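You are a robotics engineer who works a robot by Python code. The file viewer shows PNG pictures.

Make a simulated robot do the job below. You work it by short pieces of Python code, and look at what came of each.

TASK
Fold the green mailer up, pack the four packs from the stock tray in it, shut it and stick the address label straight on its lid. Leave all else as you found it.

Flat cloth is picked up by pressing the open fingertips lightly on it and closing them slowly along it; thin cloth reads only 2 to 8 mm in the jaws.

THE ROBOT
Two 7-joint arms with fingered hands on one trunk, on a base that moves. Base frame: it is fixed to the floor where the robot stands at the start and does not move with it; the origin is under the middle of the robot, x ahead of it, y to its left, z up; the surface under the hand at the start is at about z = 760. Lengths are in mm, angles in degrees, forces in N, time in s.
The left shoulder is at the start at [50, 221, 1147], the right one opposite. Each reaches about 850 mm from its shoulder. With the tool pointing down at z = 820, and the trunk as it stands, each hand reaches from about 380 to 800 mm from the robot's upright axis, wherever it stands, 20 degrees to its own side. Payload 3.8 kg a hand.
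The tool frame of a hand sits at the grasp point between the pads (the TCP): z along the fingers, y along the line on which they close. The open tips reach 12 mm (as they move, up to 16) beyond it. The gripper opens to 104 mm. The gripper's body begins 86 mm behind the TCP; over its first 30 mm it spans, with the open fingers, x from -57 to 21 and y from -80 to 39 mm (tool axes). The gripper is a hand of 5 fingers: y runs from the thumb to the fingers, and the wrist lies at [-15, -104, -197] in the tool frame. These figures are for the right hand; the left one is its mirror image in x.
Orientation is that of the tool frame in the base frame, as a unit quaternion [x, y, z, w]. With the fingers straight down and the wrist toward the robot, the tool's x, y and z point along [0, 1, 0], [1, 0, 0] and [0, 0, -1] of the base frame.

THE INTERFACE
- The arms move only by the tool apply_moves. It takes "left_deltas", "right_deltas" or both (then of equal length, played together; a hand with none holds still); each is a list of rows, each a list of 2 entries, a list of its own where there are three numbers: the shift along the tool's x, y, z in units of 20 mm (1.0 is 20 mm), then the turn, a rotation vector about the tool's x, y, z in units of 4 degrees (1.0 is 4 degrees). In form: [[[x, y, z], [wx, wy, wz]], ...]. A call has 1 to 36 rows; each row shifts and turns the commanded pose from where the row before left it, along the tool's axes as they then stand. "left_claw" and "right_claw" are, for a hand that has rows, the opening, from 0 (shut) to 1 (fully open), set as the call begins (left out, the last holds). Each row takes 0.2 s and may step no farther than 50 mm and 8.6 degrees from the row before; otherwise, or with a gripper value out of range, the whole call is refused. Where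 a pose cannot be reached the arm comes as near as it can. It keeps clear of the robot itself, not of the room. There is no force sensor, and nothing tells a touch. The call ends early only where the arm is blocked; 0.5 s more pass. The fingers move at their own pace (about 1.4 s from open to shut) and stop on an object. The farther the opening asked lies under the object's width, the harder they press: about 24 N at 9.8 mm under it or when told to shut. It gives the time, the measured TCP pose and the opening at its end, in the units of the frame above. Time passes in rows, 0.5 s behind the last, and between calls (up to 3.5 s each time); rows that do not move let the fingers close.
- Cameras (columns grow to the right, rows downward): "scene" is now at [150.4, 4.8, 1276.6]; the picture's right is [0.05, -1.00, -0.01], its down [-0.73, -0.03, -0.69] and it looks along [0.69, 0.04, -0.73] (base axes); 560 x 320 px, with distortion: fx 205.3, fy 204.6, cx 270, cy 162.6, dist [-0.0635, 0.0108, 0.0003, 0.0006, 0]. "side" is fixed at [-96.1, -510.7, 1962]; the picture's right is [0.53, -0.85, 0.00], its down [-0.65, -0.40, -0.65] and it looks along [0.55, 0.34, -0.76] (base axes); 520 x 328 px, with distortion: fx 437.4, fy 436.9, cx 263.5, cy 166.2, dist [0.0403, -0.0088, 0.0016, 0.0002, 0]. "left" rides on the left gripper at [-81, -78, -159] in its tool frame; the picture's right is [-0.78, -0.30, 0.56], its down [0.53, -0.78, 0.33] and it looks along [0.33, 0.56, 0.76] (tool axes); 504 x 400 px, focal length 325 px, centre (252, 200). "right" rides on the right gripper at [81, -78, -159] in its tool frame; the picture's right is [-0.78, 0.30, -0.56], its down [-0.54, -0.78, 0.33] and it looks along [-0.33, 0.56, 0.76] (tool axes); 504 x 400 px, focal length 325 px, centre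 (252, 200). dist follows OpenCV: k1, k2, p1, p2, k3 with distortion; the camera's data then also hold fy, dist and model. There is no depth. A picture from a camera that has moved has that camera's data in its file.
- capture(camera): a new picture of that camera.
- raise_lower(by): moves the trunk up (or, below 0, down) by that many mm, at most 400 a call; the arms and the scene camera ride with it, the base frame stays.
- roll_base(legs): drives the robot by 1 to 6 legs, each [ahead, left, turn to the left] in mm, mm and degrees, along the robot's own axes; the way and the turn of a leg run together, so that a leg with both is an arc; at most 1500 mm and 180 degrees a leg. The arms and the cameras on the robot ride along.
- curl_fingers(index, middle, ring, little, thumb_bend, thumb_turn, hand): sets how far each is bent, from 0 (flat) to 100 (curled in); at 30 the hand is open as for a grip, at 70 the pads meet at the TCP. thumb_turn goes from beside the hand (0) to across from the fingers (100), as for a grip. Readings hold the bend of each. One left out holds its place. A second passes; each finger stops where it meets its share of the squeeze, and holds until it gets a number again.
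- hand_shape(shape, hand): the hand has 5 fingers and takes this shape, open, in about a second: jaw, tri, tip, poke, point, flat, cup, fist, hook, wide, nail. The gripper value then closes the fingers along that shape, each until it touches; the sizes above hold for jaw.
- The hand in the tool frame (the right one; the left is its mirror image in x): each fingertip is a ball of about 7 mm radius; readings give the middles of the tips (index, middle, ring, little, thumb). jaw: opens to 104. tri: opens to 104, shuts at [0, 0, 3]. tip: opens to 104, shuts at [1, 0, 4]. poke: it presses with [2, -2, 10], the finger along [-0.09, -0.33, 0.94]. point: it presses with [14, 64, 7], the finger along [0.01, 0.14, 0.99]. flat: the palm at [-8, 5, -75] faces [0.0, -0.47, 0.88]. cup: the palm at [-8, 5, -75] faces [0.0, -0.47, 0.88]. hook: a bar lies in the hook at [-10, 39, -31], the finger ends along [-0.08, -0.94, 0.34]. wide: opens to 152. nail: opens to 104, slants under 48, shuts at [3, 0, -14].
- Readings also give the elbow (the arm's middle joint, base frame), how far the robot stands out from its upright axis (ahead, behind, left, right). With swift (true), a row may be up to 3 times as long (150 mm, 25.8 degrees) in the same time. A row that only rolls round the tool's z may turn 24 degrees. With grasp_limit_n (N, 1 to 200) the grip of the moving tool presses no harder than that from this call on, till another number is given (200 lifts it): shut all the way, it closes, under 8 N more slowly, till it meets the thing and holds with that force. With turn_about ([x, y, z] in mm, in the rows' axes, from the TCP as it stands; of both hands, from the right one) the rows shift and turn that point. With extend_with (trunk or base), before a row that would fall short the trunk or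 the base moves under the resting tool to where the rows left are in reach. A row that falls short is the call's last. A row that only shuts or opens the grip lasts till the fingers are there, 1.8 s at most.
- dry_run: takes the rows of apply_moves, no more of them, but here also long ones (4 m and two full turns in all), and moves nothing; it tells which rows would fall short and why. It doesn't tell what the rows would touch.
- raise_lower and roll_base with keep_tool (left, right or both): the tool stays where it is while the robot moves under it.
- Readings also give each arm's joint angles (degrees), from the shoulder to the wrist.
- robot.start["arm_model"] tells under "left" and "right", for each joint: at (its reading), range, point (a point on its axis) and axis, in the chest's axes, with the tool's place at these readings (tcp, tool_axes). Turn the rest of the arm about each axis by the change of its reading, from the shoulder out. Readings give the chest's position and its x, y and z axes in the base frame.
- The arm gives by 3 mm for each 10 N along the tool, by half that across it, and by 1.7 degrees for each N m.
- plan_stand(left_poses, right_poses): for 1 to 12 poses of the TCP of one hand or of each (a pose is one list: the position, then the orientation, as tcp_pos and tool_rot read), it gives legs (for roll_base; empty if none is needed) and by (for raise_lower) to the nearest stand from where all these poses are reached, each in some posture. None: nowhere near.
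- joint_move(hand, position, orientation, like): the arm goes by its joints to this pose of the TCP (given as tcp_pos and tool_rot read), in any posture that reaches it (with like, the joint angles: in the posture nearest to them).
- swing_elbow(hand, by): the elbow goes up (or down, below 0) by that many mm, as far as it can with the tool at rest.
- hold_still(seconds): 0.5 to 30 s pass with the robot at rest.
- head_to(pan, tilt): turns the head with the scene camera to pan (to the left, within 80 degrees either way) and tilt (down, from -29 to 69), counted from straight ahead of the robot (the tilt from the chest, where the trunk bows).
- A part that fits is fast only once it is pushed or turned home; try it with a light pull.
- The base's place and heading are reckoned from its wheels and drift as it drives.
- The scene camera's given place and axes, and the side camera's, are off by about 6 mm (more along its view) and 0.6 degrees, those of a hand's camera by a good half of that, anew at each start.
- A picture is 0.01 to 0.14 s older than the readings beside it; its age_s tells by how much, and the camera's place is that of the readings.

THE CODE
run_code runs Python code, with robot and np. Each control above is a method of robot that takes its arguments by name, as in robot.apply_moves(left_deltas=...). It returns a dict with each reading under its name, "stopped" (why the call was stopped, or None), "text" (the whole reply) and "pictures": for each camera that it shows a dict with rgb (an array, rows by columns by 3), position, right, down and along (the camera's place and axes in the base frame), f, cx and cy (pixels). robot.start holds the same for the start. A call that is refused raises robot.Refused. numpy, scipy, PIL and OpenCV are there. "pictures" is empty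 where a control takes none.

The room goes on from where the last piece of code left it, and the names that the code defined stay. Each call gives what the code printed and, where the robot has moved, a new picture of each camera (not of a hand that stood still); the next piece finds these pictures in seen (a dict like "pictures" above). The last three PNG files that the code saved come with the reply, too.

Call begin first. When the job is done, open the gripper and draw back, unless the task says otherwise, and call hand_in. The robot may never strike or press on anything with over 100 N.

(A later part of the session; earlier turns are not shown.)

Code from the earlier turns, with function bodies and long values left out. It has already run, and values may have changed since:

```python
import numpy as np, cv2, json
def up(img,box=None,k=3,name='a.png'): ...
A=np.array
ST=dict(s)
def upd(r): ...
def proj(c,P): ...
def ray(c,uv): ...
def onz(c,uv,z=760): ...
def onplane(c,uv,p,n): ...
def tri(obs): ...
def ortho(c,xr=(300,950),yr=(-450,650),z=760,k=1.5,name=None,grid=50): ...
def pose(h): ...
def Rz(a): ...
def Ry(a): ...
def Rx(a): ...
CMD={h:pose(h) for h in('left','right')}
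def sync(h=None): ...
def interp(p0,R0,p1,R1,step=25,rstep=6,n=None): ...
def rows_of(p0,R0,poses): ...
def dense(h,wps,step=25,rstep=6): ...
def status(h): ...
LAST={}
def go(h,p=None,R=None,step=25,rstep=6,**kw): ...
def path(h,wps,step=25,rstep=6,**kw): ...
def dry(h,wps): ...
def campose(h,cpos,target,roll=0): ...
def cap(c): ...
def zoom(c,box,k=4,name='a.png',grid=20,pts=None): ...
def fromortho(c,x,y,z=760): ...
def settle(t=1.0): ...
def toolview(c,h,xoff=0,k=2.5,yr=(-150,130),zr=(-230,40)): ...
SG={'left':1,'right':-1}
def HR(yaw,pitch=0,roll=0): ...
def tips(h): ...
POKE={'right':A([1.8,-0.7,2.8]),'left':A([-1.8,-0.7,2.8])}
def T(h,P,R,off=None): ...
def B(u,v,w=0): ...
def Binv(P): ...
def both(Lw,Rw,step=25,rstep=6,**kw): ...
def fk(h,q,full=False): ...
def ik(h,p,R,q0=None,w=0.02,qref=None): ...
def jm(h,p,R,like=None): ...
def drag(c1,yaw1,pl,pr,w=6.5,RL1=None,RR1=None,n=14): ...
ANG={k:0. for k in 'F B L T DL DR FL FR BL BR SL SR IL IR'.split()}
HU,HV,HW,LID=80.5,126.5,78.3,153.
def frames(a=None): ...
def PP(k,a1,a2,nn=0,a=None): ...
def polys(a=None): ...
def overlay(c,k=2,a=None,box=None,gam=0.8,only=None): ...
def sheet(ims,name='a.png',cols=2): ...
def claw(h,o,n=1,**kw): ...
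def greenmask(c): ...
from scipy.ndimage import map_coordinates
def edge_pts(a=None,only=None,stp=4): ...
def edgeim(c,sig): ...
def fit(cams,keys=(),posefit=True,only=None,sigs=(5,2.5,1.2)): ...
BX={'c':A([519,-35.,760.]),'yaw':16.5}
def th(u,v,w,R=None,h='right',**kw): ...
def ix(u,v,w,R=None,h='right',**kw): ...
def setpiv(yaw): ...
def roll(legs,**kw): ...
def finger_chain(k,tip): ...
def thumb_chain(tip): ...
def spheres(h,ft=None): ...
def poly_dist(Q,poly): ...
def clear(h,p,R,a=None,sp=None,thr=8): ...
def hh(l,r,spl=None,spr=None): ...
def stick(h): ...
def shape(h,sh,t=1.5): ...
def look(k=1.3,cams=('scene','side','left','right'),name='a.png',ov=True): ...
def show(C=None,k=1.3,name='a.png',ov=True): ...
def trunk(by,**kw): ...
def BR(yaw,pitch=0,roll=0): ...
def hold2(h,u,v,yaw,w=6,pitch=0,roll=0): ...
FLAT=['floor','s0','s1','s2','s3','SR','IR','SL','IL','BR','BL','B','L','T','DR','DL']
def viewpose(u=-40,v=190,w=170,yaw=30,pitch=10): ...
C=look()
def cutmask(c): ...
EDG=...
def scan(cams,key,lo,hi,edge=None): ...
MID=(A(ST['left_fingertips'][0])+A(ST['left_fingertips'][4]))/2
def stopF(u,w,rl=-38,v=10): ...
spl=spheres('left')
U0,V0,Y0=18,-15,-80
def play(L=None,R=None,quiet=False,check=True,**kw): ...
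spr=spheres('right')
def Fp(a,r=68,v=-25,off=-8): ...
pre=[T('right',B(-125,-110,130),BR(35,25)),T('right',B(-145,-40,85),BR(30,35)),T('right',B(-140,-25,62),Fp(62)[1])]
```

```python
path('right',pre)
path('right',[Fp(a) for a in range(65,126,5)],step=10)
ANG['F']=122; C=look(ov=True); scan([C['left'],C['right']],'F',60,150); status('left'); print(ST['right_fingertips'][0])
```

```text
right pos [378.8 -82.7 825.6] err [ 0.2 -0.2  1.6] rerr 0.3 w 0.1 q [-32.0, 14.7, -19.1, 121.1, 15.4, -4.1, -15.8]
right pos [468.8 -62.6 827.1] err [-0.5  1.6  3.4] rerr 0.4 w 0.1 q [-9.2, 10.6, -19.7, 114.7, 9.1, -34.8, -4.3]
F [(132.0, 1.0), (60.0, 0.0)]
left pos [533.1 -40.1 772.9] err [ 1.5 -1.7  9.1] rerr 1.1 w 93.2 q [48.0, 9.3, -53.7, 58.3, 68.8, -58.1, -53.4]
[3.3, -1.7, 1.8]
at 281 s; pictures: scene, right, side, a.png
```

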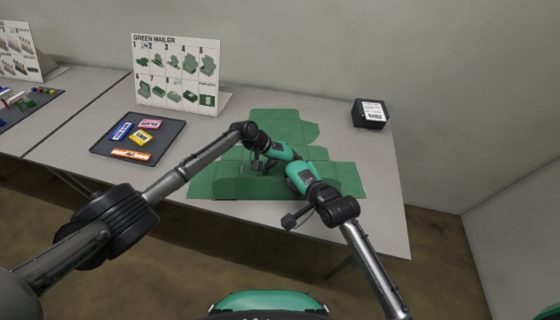

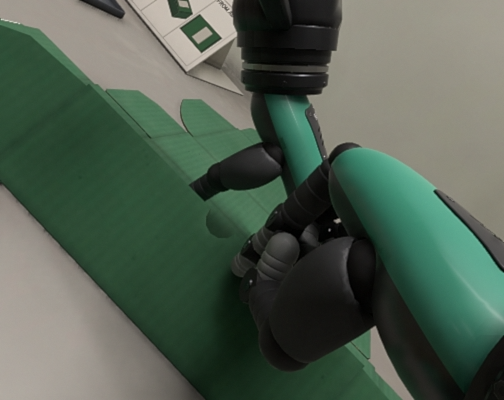

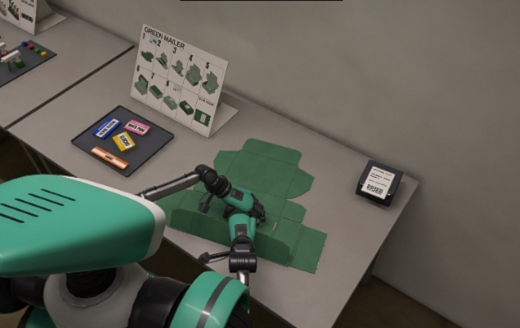

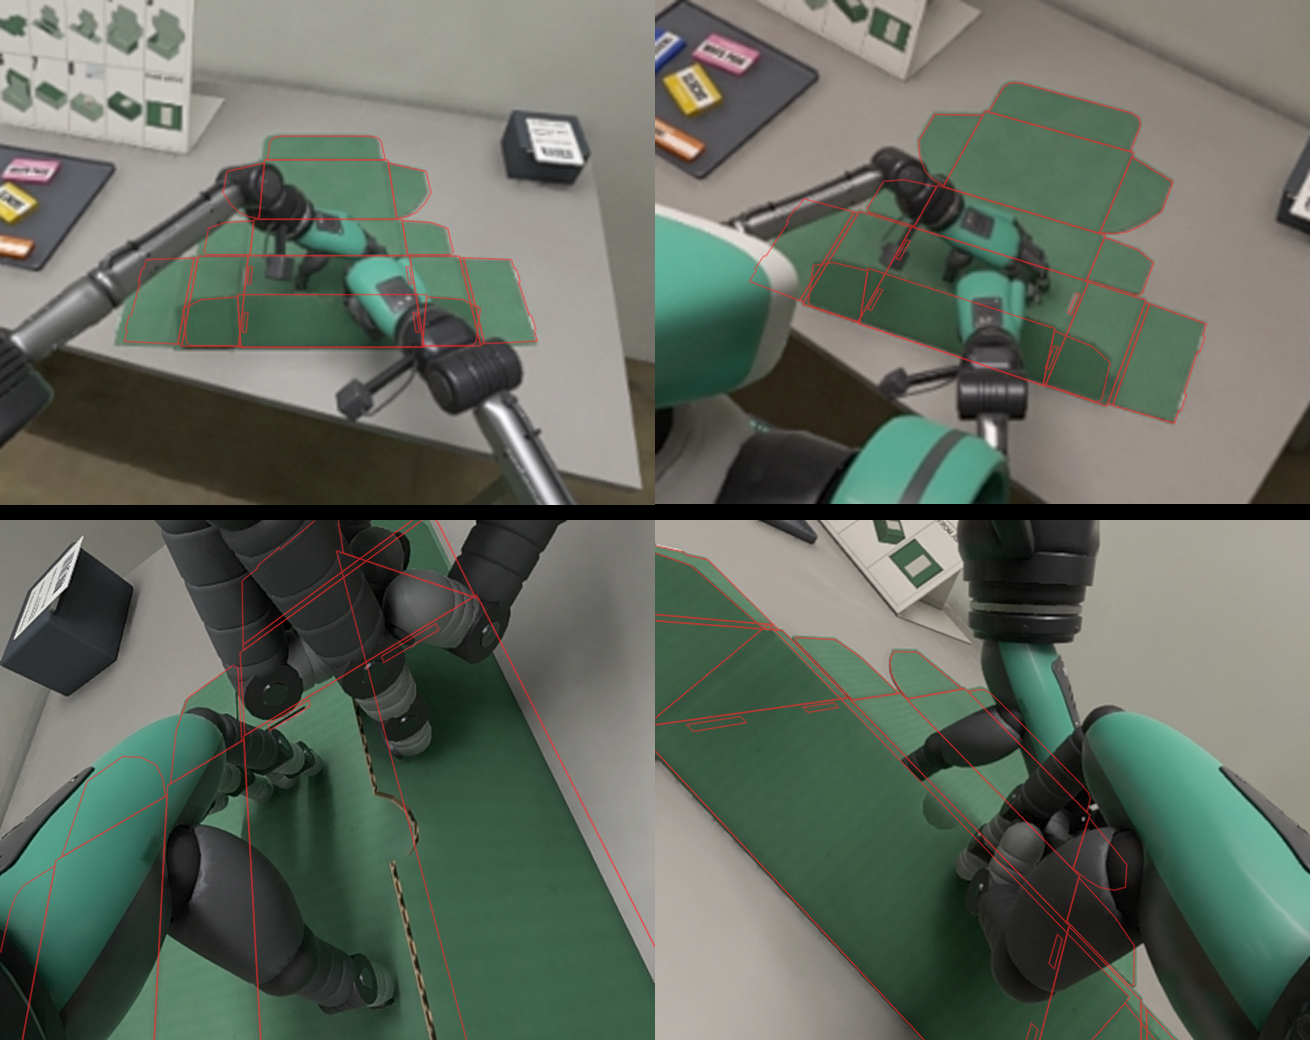

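```python
path('right',[Fp(a) for a in range(120,69,-10)],step=10,quiet=True)
path('right',[T('right',B(-120,-100,125),BR(35,25))],quiet=True)
go('left',*hold2('left',U0,V0,Y0,30),quiet=True); go('left',*hold2('left',U0,V0,Y0,120),quiet=True)
viewpose(u=-50,w=160)
C=look(); fit([C['left'],C['right']],[],only=FLAT); r_=scan([C['left'],C['right']],'F',60,150); ANG['F']=np.mean([x[0] for x in r_]); show()
```

```text
left pos [426.7 150.7 924.7] err [ 1.  -0.3  1.8] rerr 0.4 w 100.6 q [18.4, 59.0, -29.3, 126.2, 44.1, -53.3, 19.6]
right pos [ 499.2 -223.   924. ] err [-1.2  1.5  1.1] rerr 0.3 w 0.1 q [4.9, 56.6, -11.7, 124.5, 51.7, -54.1, 6.2]
fit [511.3 -26.8 760. ] 11.31 {}
F [(93.0, 2.2), (91.0, 3.7)]
at 292 s; pictures: scene, right, left, side, a.png
```

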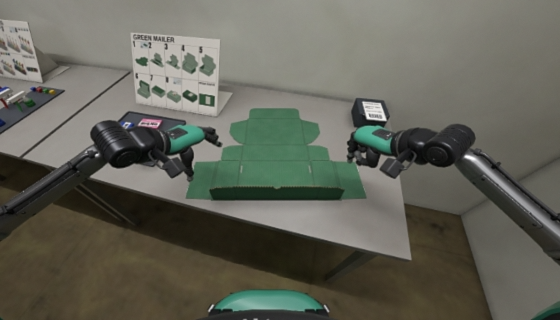

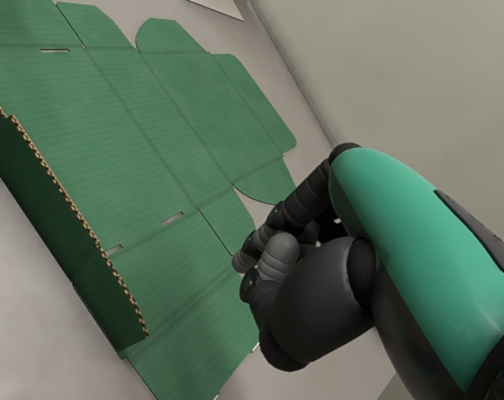

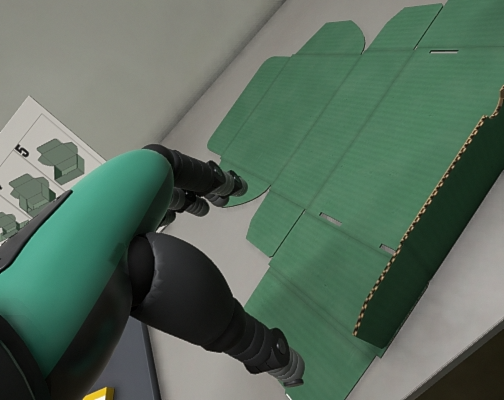

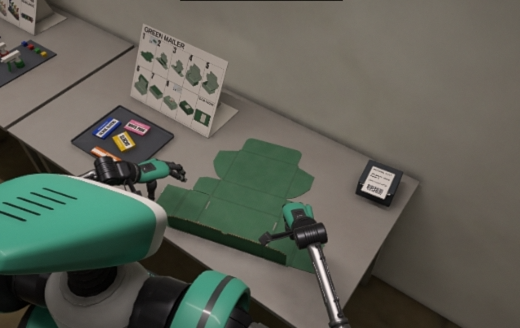

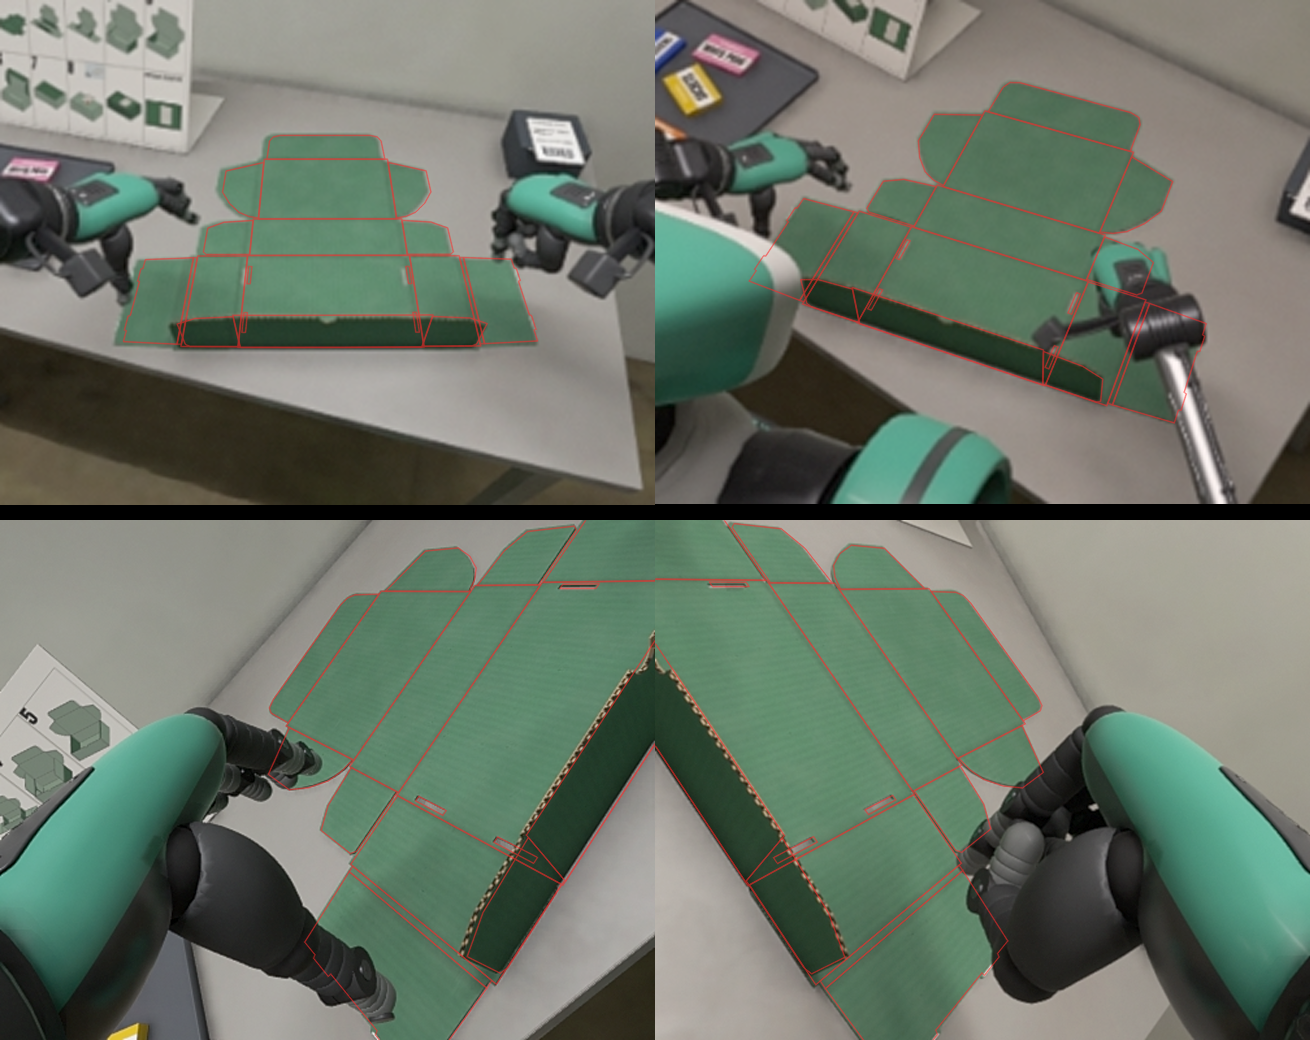

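```python
ANG['F']=91
OTH={'left':'right','right':'left'}
def press(h,u,v,yaw,w=1.5,top=120):
    path(h,[hold2(h,u,v,yaw,top),hold2(h,u,v,yaw,14)],quiet=True); go(h,*hold2(h,u,v,yaw,w),step=4); print(Binv(tips(h))[[0,1,2,4]].round(1).tolist())
def unpress(h,up=110):
    p,R=CMD[h]; path(h,[(p+A([0,0,15]),R)],step=5,quiet=True); go(h,p+A([0,0,up]),R,quiet=True)
def chk(h,items,other=None):
    sp=spheres(h); so=spheres(OTH[h]); o=other or CMD[OTH[h]]; q=None
    for lab,w,a in items:
        q,e=ik(h,*w,q0=q)
        print(lab,clear(h,*w,a,sp),hh(w,o,sp,so) if h=='left' else hh(o,w,so,sp),clear(OTH[h],*o,a,so,8) if lab==items[-1][0] else '',q.round().astype(int),'' if e<1 else 'IK %d'%e)
shape('right','point')
def Ep(h,key,a,ht=30,r=56,off=-8):
    sd=SG[h]; return T(h,PP(key,ht,r,off,{key:a}),BR(-sd*np.interp(a,[0,120],[15,88]),np.interp(a,[0,120],[5,10])))
ho=hold2('left',15,25,-80,1.5)
pre=[T('right',B(-115,-180,130),BR(15,5)),T('right',B(-105,-180,32),BR(15,5))]
chk('right',[('p',w,None) for w in pre]+[(a,Ep('right','FR',a),{'FR':a}) for a in (0,30,60,90,120,130)],ho)
```

```text
right point [[15.0, 62.1, 0.1], [-10.3, -6.5, -58.3], [-25.6, -9.7, -63.1], [-37.0, -9.6, -66.7], [18.3, 31.2, -26.5]]
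p {} (206, 'index1', 'index3')  [  4  96 -39 144  14 -40  74] IK 1
p {} (180, 'index2', 'index3')  [  0  77 -45 129   2 -38  68] 
0 {'FR': ('index3', 0.0)} (169, 'index2', 'index3')  [  3  75 -45 126   6 -38  63] 
30 {'FR': ('index3', -0.0)} (151, 'index2', 'index3')  [ 22  75 -58 114  42 -20  21] 
60 {'FR': ('index3', -0.0)} (125, 'index2', 'index3')  [ 22  64 -46  99  91 -32 -44] 
90 {'FR': ('index3', -0.0)} (96, 'index2', 'index3')  [ 31  52 -45  83 101 -51 -70] 
120 {'FR': ('index3', -0.0)} (72, 'index2', 'index3')  [ 41  40 -48  67 103 -68 -87] 
130 {'FR': ('index3', 0.0)} (67, 'index2', 'index3') {'floor': ('middle3', -7.8), 'table': ('middle3', -6.2)} [ 40  40 -48  69 102 -67 -85]
at 295 s; pictures: scene, side
```

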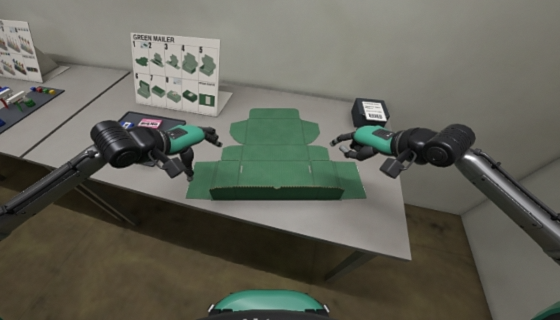

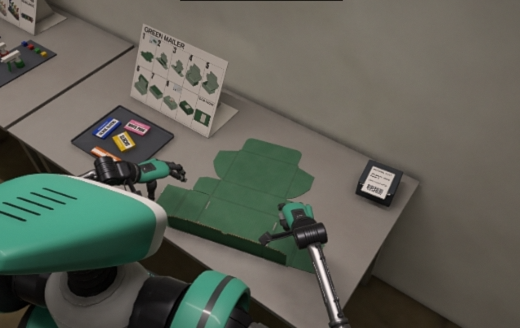

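```python
def Ep(h,key,a,ht=30,r=56,off=-8):
    sd=SG[h]; return T(h,PP(key,ht,r,off,{key:a}),BR(-sd*np.interp(a,[0,120],[38,88]),np.interp(a,[0,120],[5,10])))
def earpre(h):
    sd=SG[h]; R=BR(-sd*38,5); return [T(h,B(-40,sd*245,125),R),T(h,B(-90,sd*235,60),R),T(h,B(-104,sd*215,34),R),T(h,B(-100,sd*180,32),R)]
pre=earpre('right'); chk('right',[('p',w,None) for w in pre]+[(a,Ep('right','FR',a),{'FR':a}) for a in (0,)],ho)
press('left',15,25,-80)
path('right',pre)
path('right',[Ep('right','FR',a) for a in range(0,121,8)],step=10)
ANG['FR']=118; C=look()
```

```text
p {} (228, 'index1', 'index3')  [-12  57   8 113  75 -55 -28] 
p {} (221, 'index2', 'index3')  [-25  51  10 116  71 -48 -34] 
p {} (208, 'index2', 'index3')  [-26  48   6 116  66 -45 -33] 
p {} (177, 'index2', 'index3')  [-22  45   1 118  58 -46 -27] 
0 {'FR': ('index3', 0.0)} (169, 'index2', 'index3') {'floor': ('middle3', -7.8), 'table': ('middle3', -6.2)} [-19  45  -1 116  58 -47 -27] 
left pos [521.8  -1.4 772. ] err [ 0.7 -2.   7.7] rerr 1.2 w 101.5 q [46.3, 15.8, -53.1, 63.9, 71.6, -59.2, -54.8]
[[18.6, -34.6, 10.3], [35.6, -32.5, 10.7], [53.1, -30.9, 12.2], [5.0, 81.4, 9.7]]
right pos [ 417.8 -278.7  790.1] err [-1.8  0.9  3.4] rerr 0.6 w 0.1 q [-22.7, 55.0, -3.4, 119.4, 57.8, -39.3, -18.6]
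right pos [ 529.1 -190.6  778.2] err [-0.   0.  -1.2] rerr 0.4 w 96.1 q [33.6, 32.9, -30.7, 67.8, 88.2, -76.3, -85.4]
at 310 s; pictures: scene, right, left, side, a.png
```

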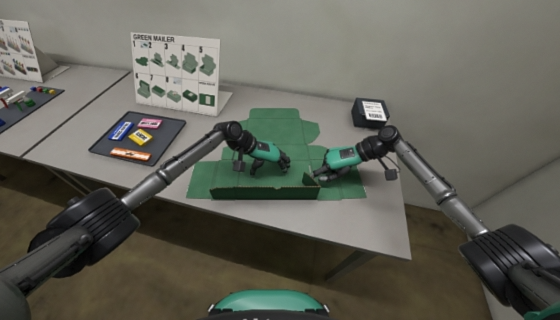

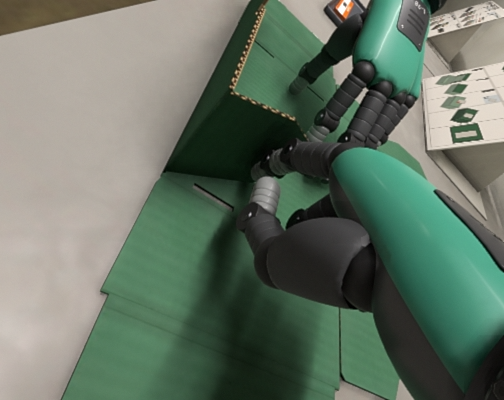

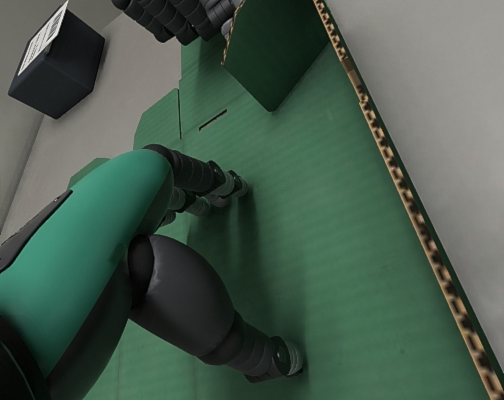

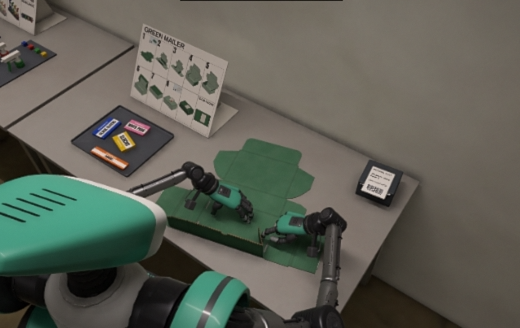

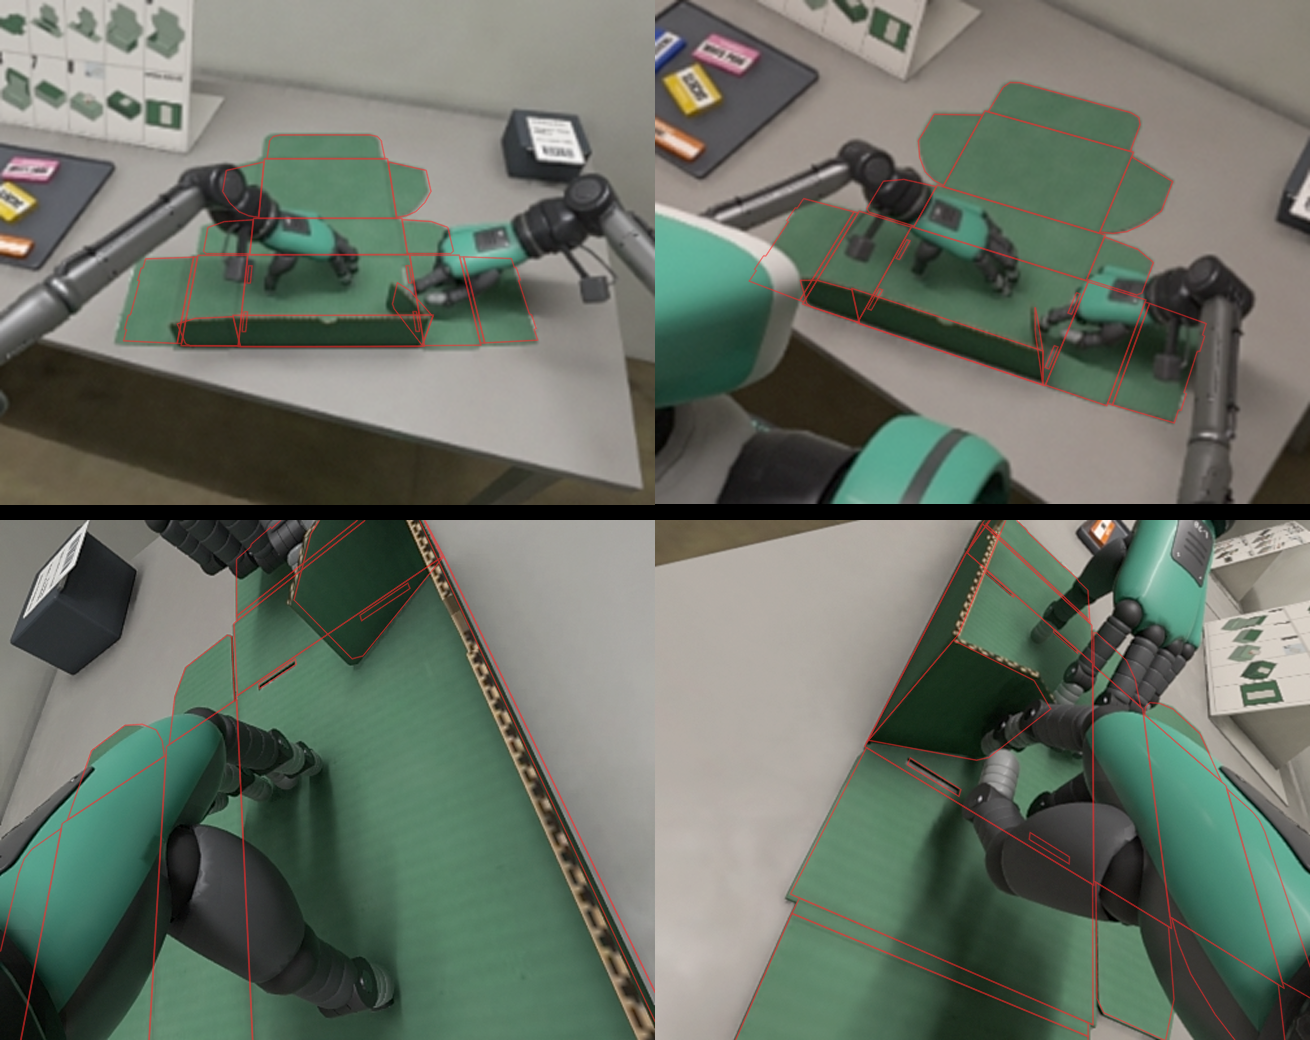

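```python
R=CMD['right'][1]
path('right',[T('right',B(-30,-125,30),R),T('right',B(-25,-165,34),R),T('right',B(-25,-190,90),R)],step=10)
ANG['FR']=86; C=look(); scan([C['left'],C['right']],'FR',50,130)
```

```text
right pos [ 549.5 -276.   840.5] err [ 0.8 -0.   1.2] rerr 0.5 w 0.0 q [36.3, 41.7, -26.0, 67.7, 94.2, -85.5, -87.5]
FR [(50.0, 0.0), (95.0, 0.9)]
at 316 s; pictures: scene, right, side, a.png
```

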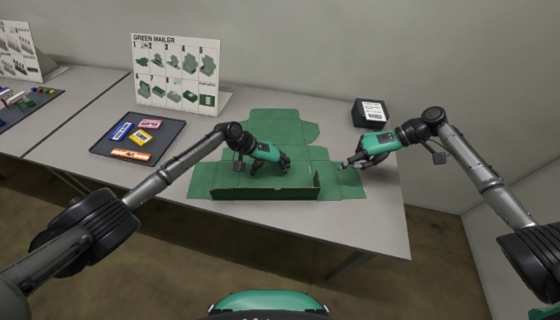

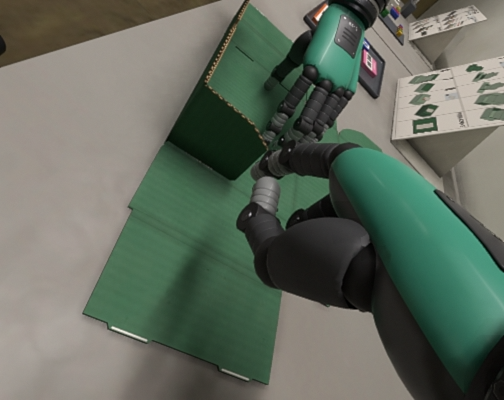

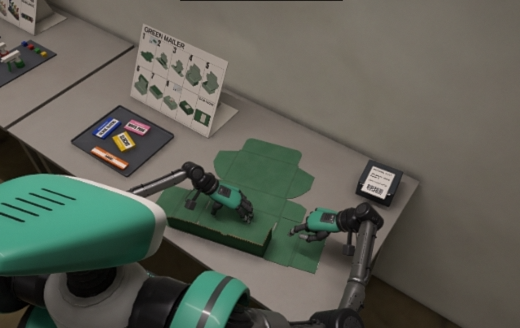

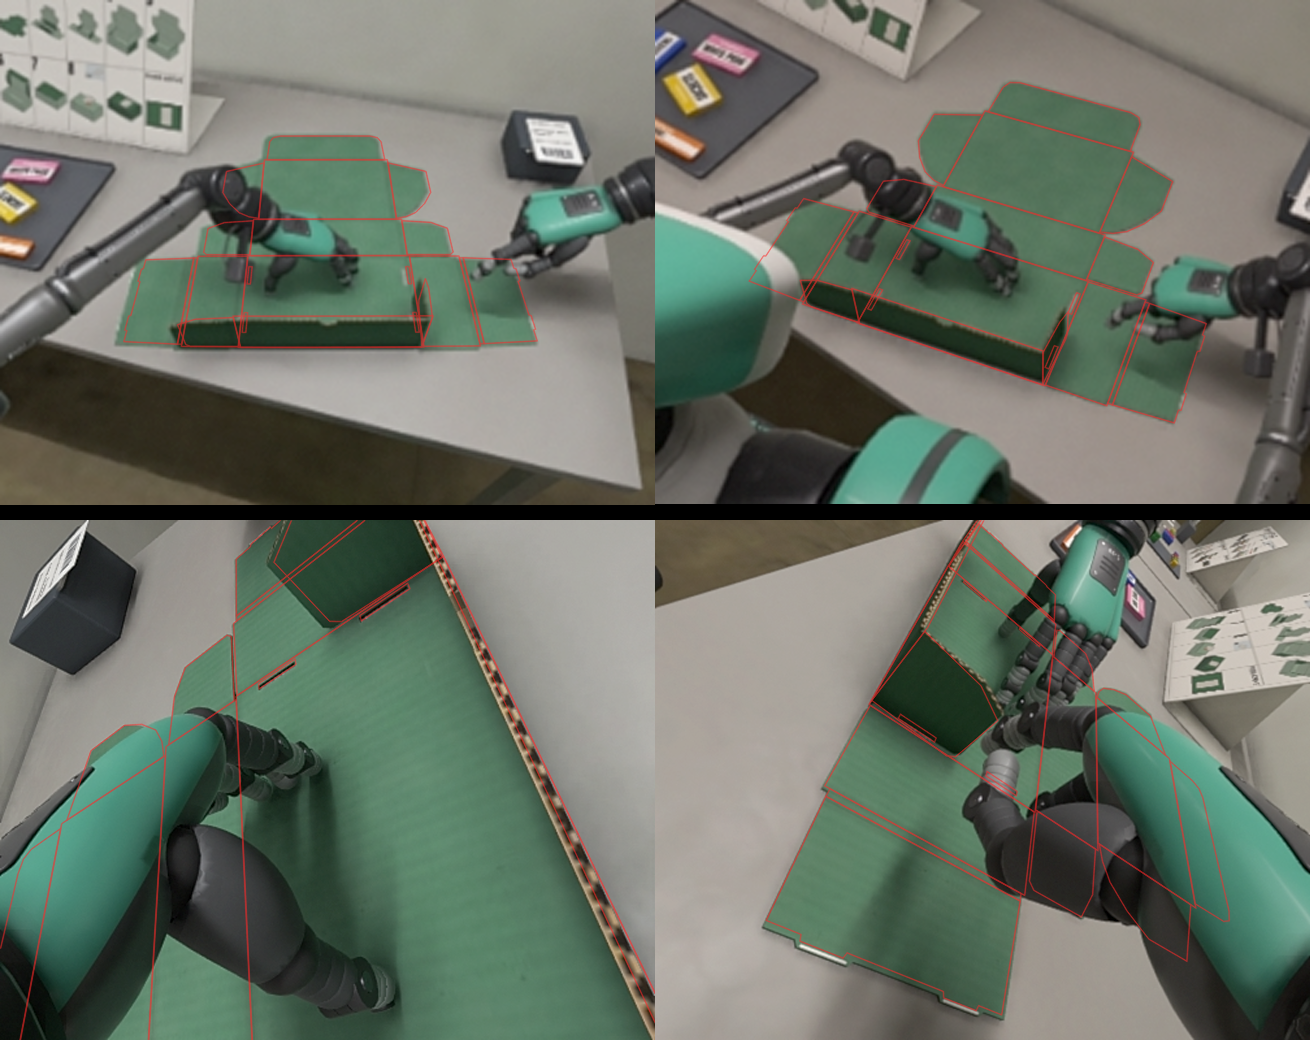

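```python
ANG['FR']=87
unpress('left'); viewpose(u=-30,w=160)
upd(robot.hand_shape(shape='jaw',hand='right')); shape('left','point',2)
ho=hold2('right',15,-15,80,1.5)
pre=earpre('left'); chk('left',[('p',w,None) for w in pre]+[(a,Ep('left','FL',a),{'FL':a}) for a in (0,60,120)],ho)
press('right',15,-15,80)
path('left',pre)
path('left',[Ep('left','FL',a) for a in list(range(0,121,8))+[121]],step=10)
R=CMD['left'][1]
path('left',[T('left',B(-30,125,30),R),T('left',B(-25,165,34),R),T('left',B(-25,190,90),R)],step=10)
ANG['FL']=87; C=look()
```

```text
left pos [443.4 153.8 924.2] err [-2.  -1.4  1.3] rerr 0.2 w 102.8 q [21.9, 56.6, -31.0, 122.2, 45.5, -53.3, 17.2]
right pos [ 520.1 -219.4  923.9] err [-0.4  0.9  1. ] rerr 0.3 w 0.0 q [10.7, 54.4, -15.0, 120.2, 52.6, -55.2, 4.1]
left point [[-14.0, 62.3, 0.3], [10.0, -7.2, -56.6], [25.1, -9.1, -62.3], [37.9, -9.7, -67.0], [-18.1, 30.9, -26.4]]
p {} (221, 'index3', 'index1')  [ 11  82 -32 119  76 -31  -7] 
p {} (214, 'index3', 'index3')  [  0  83 -35 121  57 -20   6] 
p {} (200, 'index3', 'index3')  [ -4  77 -34 121  46 -22  11] 
p {} (170, 'index3', 'index3')  [ -2  69 -34 122  40 -29  13] 
0 {'FL': ('index3', -0.0)} (162, 'index3', 'index3')  [  1  67 -35 120  43 -30  10] 
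60 {'FL': ('index3', -0.0)} (116, 'index3', 'index3')  [ 18  49 -32  95  83 -50 -53] 
120 {'FL': ('index3', 0.0)} (65, 'index3', 'index2') {'floor': ('index3', -7.8), 'table': ('middle3', -7.6)} [ 35  32 -38  71  90 -71 -80] 
right pos [530.9 -37.3 772.7] err [2.  1.3 8.4] rerr 1.3 w 95.5 q [42.3, 18.1, -45.5, 66.2, 69.5, -63.3, -59.0]
[[22.4, 45.1, 10.3], [38.4, 40.7, 11.2], [55.6, 38.6, 13.9], [6.4, -73.4, 10.3]]
left pos [327.3 169.7 789.6] err [-1.5 -0.8  2.7] rerr 0.1 w 96.0 q [-3.3, 68.4, -31.9, 122.2, 40.8, -30.7, 11.5]
left pos [462.4 130.6 780. ] err [-1.2  0.4  0.4] rerr 0.5 w 96.0 q [39.7, 36.2, -47.2, 71.3, 96.7, -65.8, -80.5]
left pos [448.4 217.5 841.1] err [-0.6 -0.   1.6] rerr 0.4 w 96.0 q [41.3, 46.9, -42.3, 74.3, 103.8, -74.4, -82.7]
at 346 s; pictures: scene, right, left, side, a.png
```

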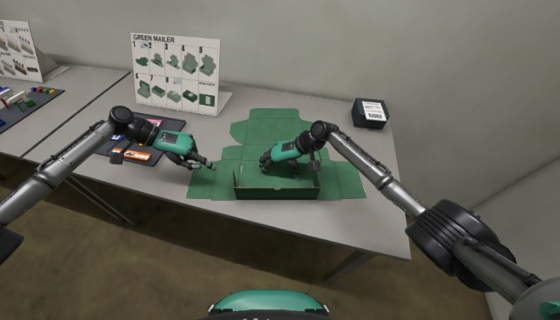

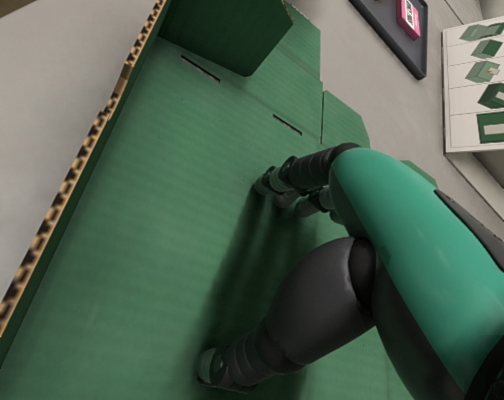

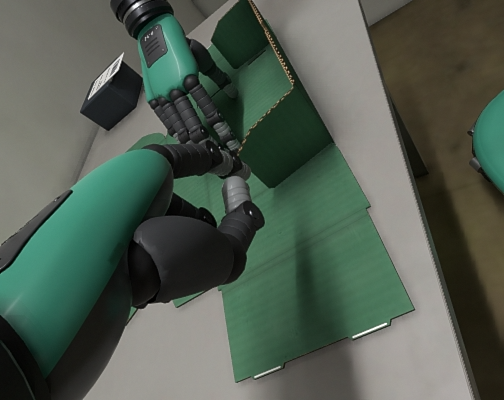

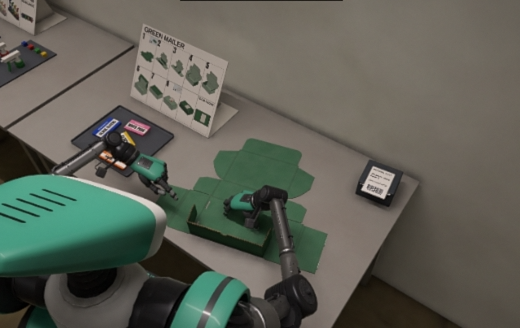

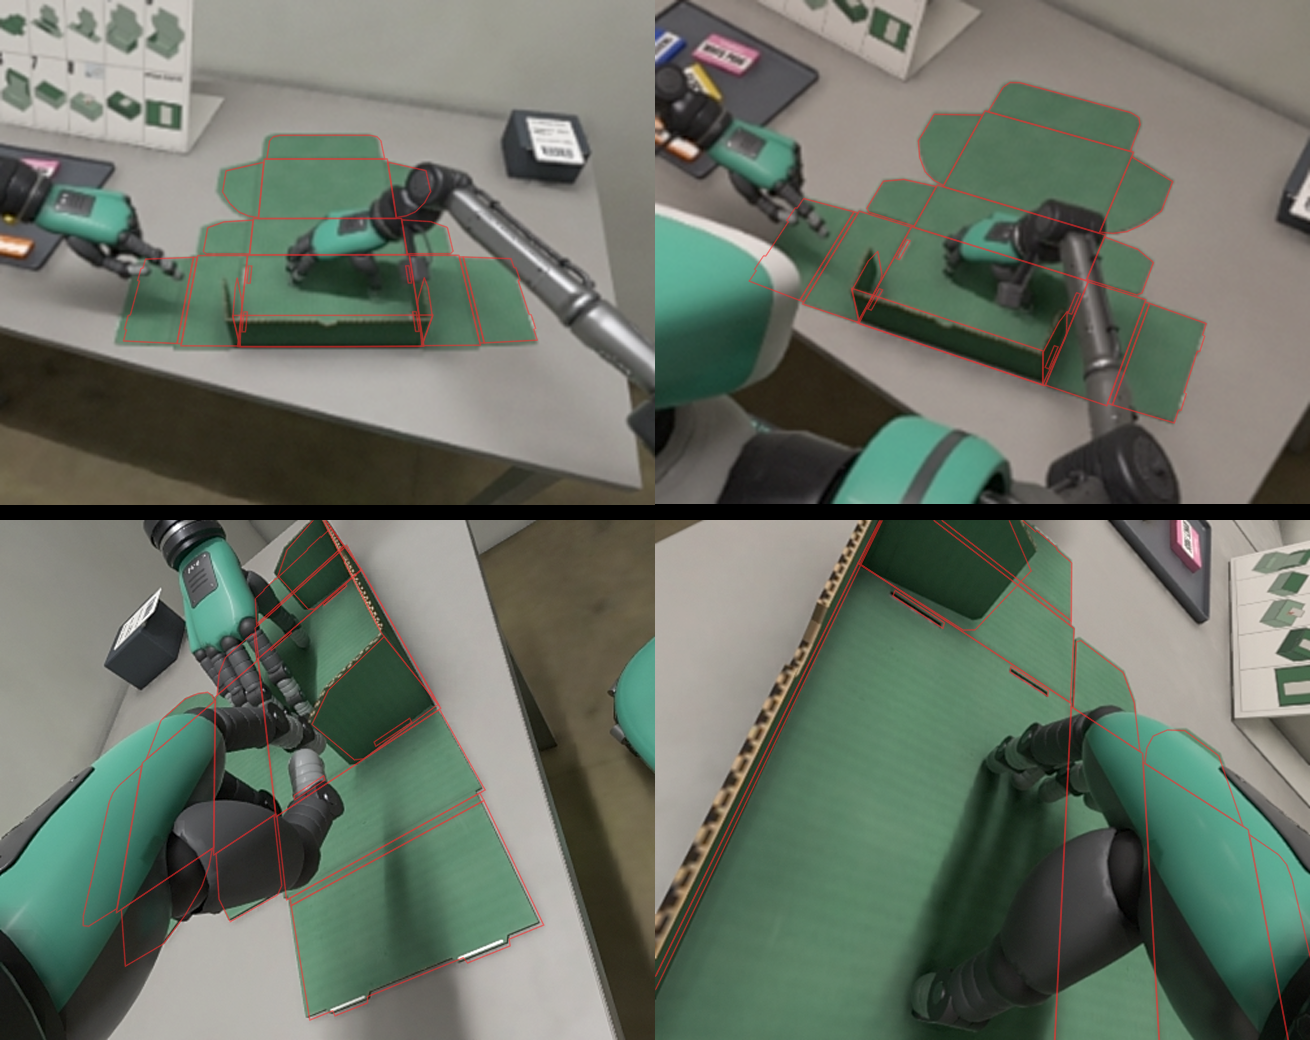

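```python
path('left',[T('left',B(-25,165,34),R)]+[Ep('left','FL',a) for a in (85,100,112,120,124)],step=10,quiet=True)
path('left',[T('left',B(-30,125,30),R),T('left',B(-25,165,34),R),T('left',B(-25,200,120),R)],step=10,quiet=True)
unpress('right'); viewpose(u=-45,v=170,w=170)
ANG['FL']=88; C=look(); fit([C['left'],C['right']],[],only=FLAT); scan([C['left'],C['right']],'F',60,150); show(k=1.6)
```

```text
left pos [432.4 131.7 934. ] err [-2.2 -1.   1.1] rerr 0.2 w 96.1 q [29.9, 60.7, -40.7, 126.3, 43.0, -53.5, 26.7]
right pos [ 502.  -201.5  933.5] err [0.2 2.1 0.6] rerr 0.4 w 101.7 q [11.2, 55.4, -17.2, 124.9, 49.3, -56.7, 10.0]
fit [511.4 -27.2 760. ] 11.21 {}
F [(89.0, 2.0), (85.5, 3.6)]
at 362 s; pictures: scene, right, left, side, a.png
```

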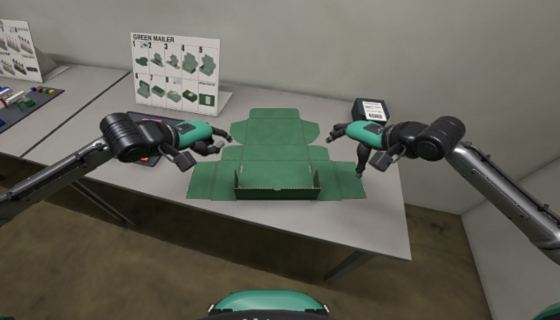

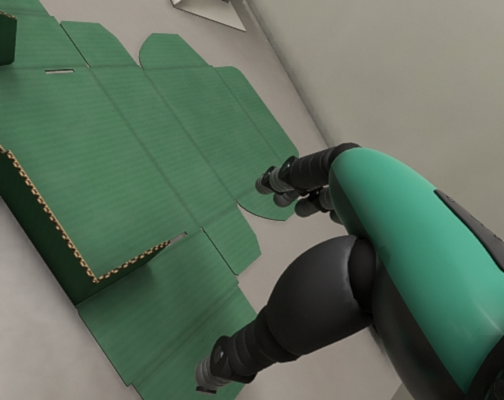

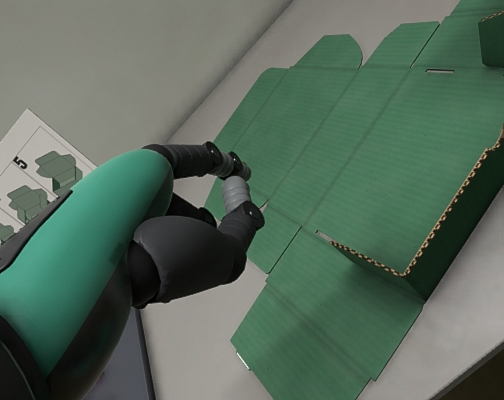

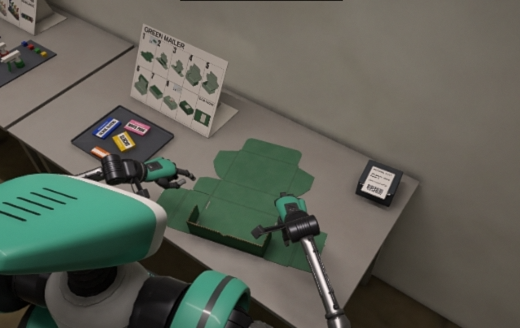

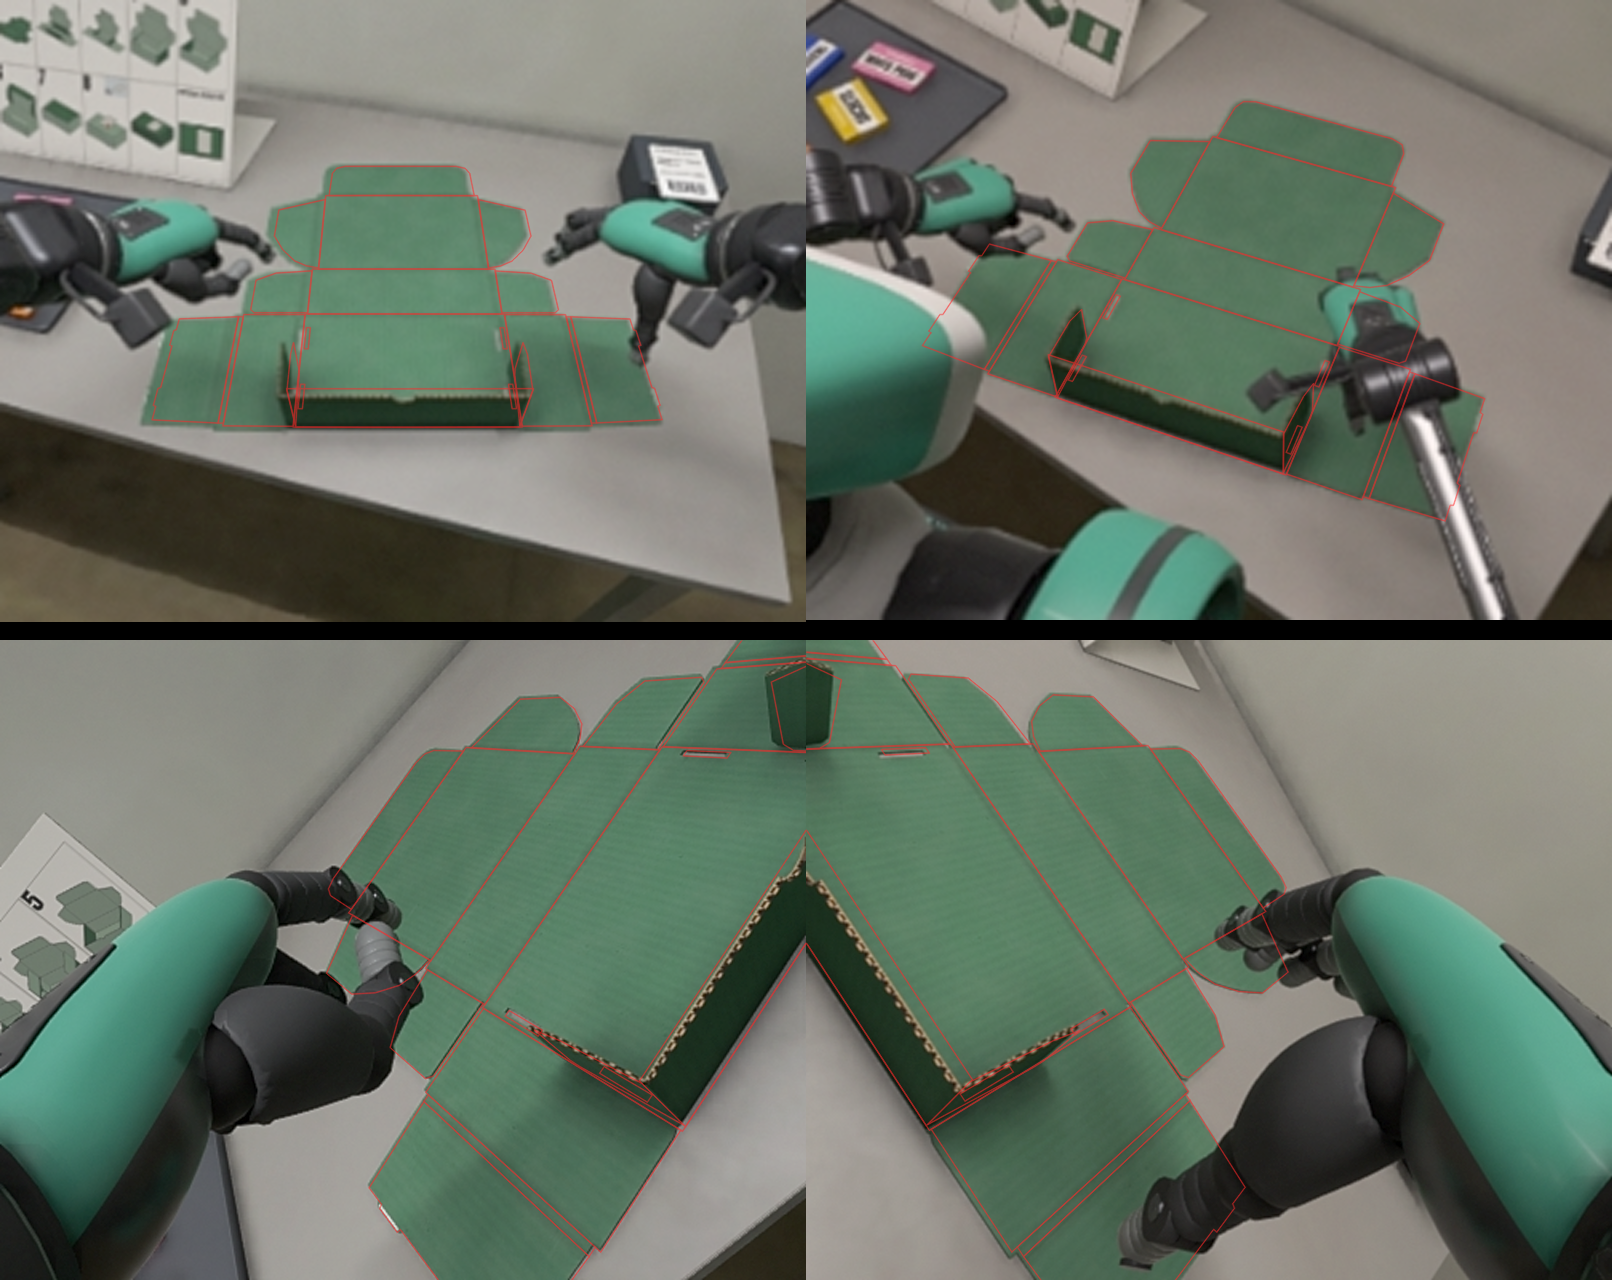

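```python
ANG['F']=87
cs=C['scene']; print(cs['position'],[ (z,onz(cs,(270,303),z).round()) for z in (900,760,600,400,200)])
upd(robot.head_to(pan=0,tilt=69)); cs2=cap('scene'); zoom(cs2,(130,120,430,320),k=4,name='a.png')
go('left',*T('left',B(-130,170,150),BR(-100,10),POKE['left'])); cl=cap('left'); zoom(cl,(0,0,504,400),k=2,name='b.png',grid=50)
upd(robot.head_to(pan=0,tilt=48))
```

```text
[ 123.3  -78.6 1343.8] [(900, array([145., -74., 900.])), (760, array([151., -73., 760.])), (600, array([159., -71., 600.])), (400, array([169., -69., 400.])), (200, array([178., -67., 200.]))]
left pos [349.8 112.9 914.5] err [-2.8 -1.2  1.6] rerr 0.4 w 96.1 q [36.0, 59.3, -43.5, 110.0, 106.2, -70.8, -68.2]
at 367 s; pictures: scene, left, side, a.png, b.png
```

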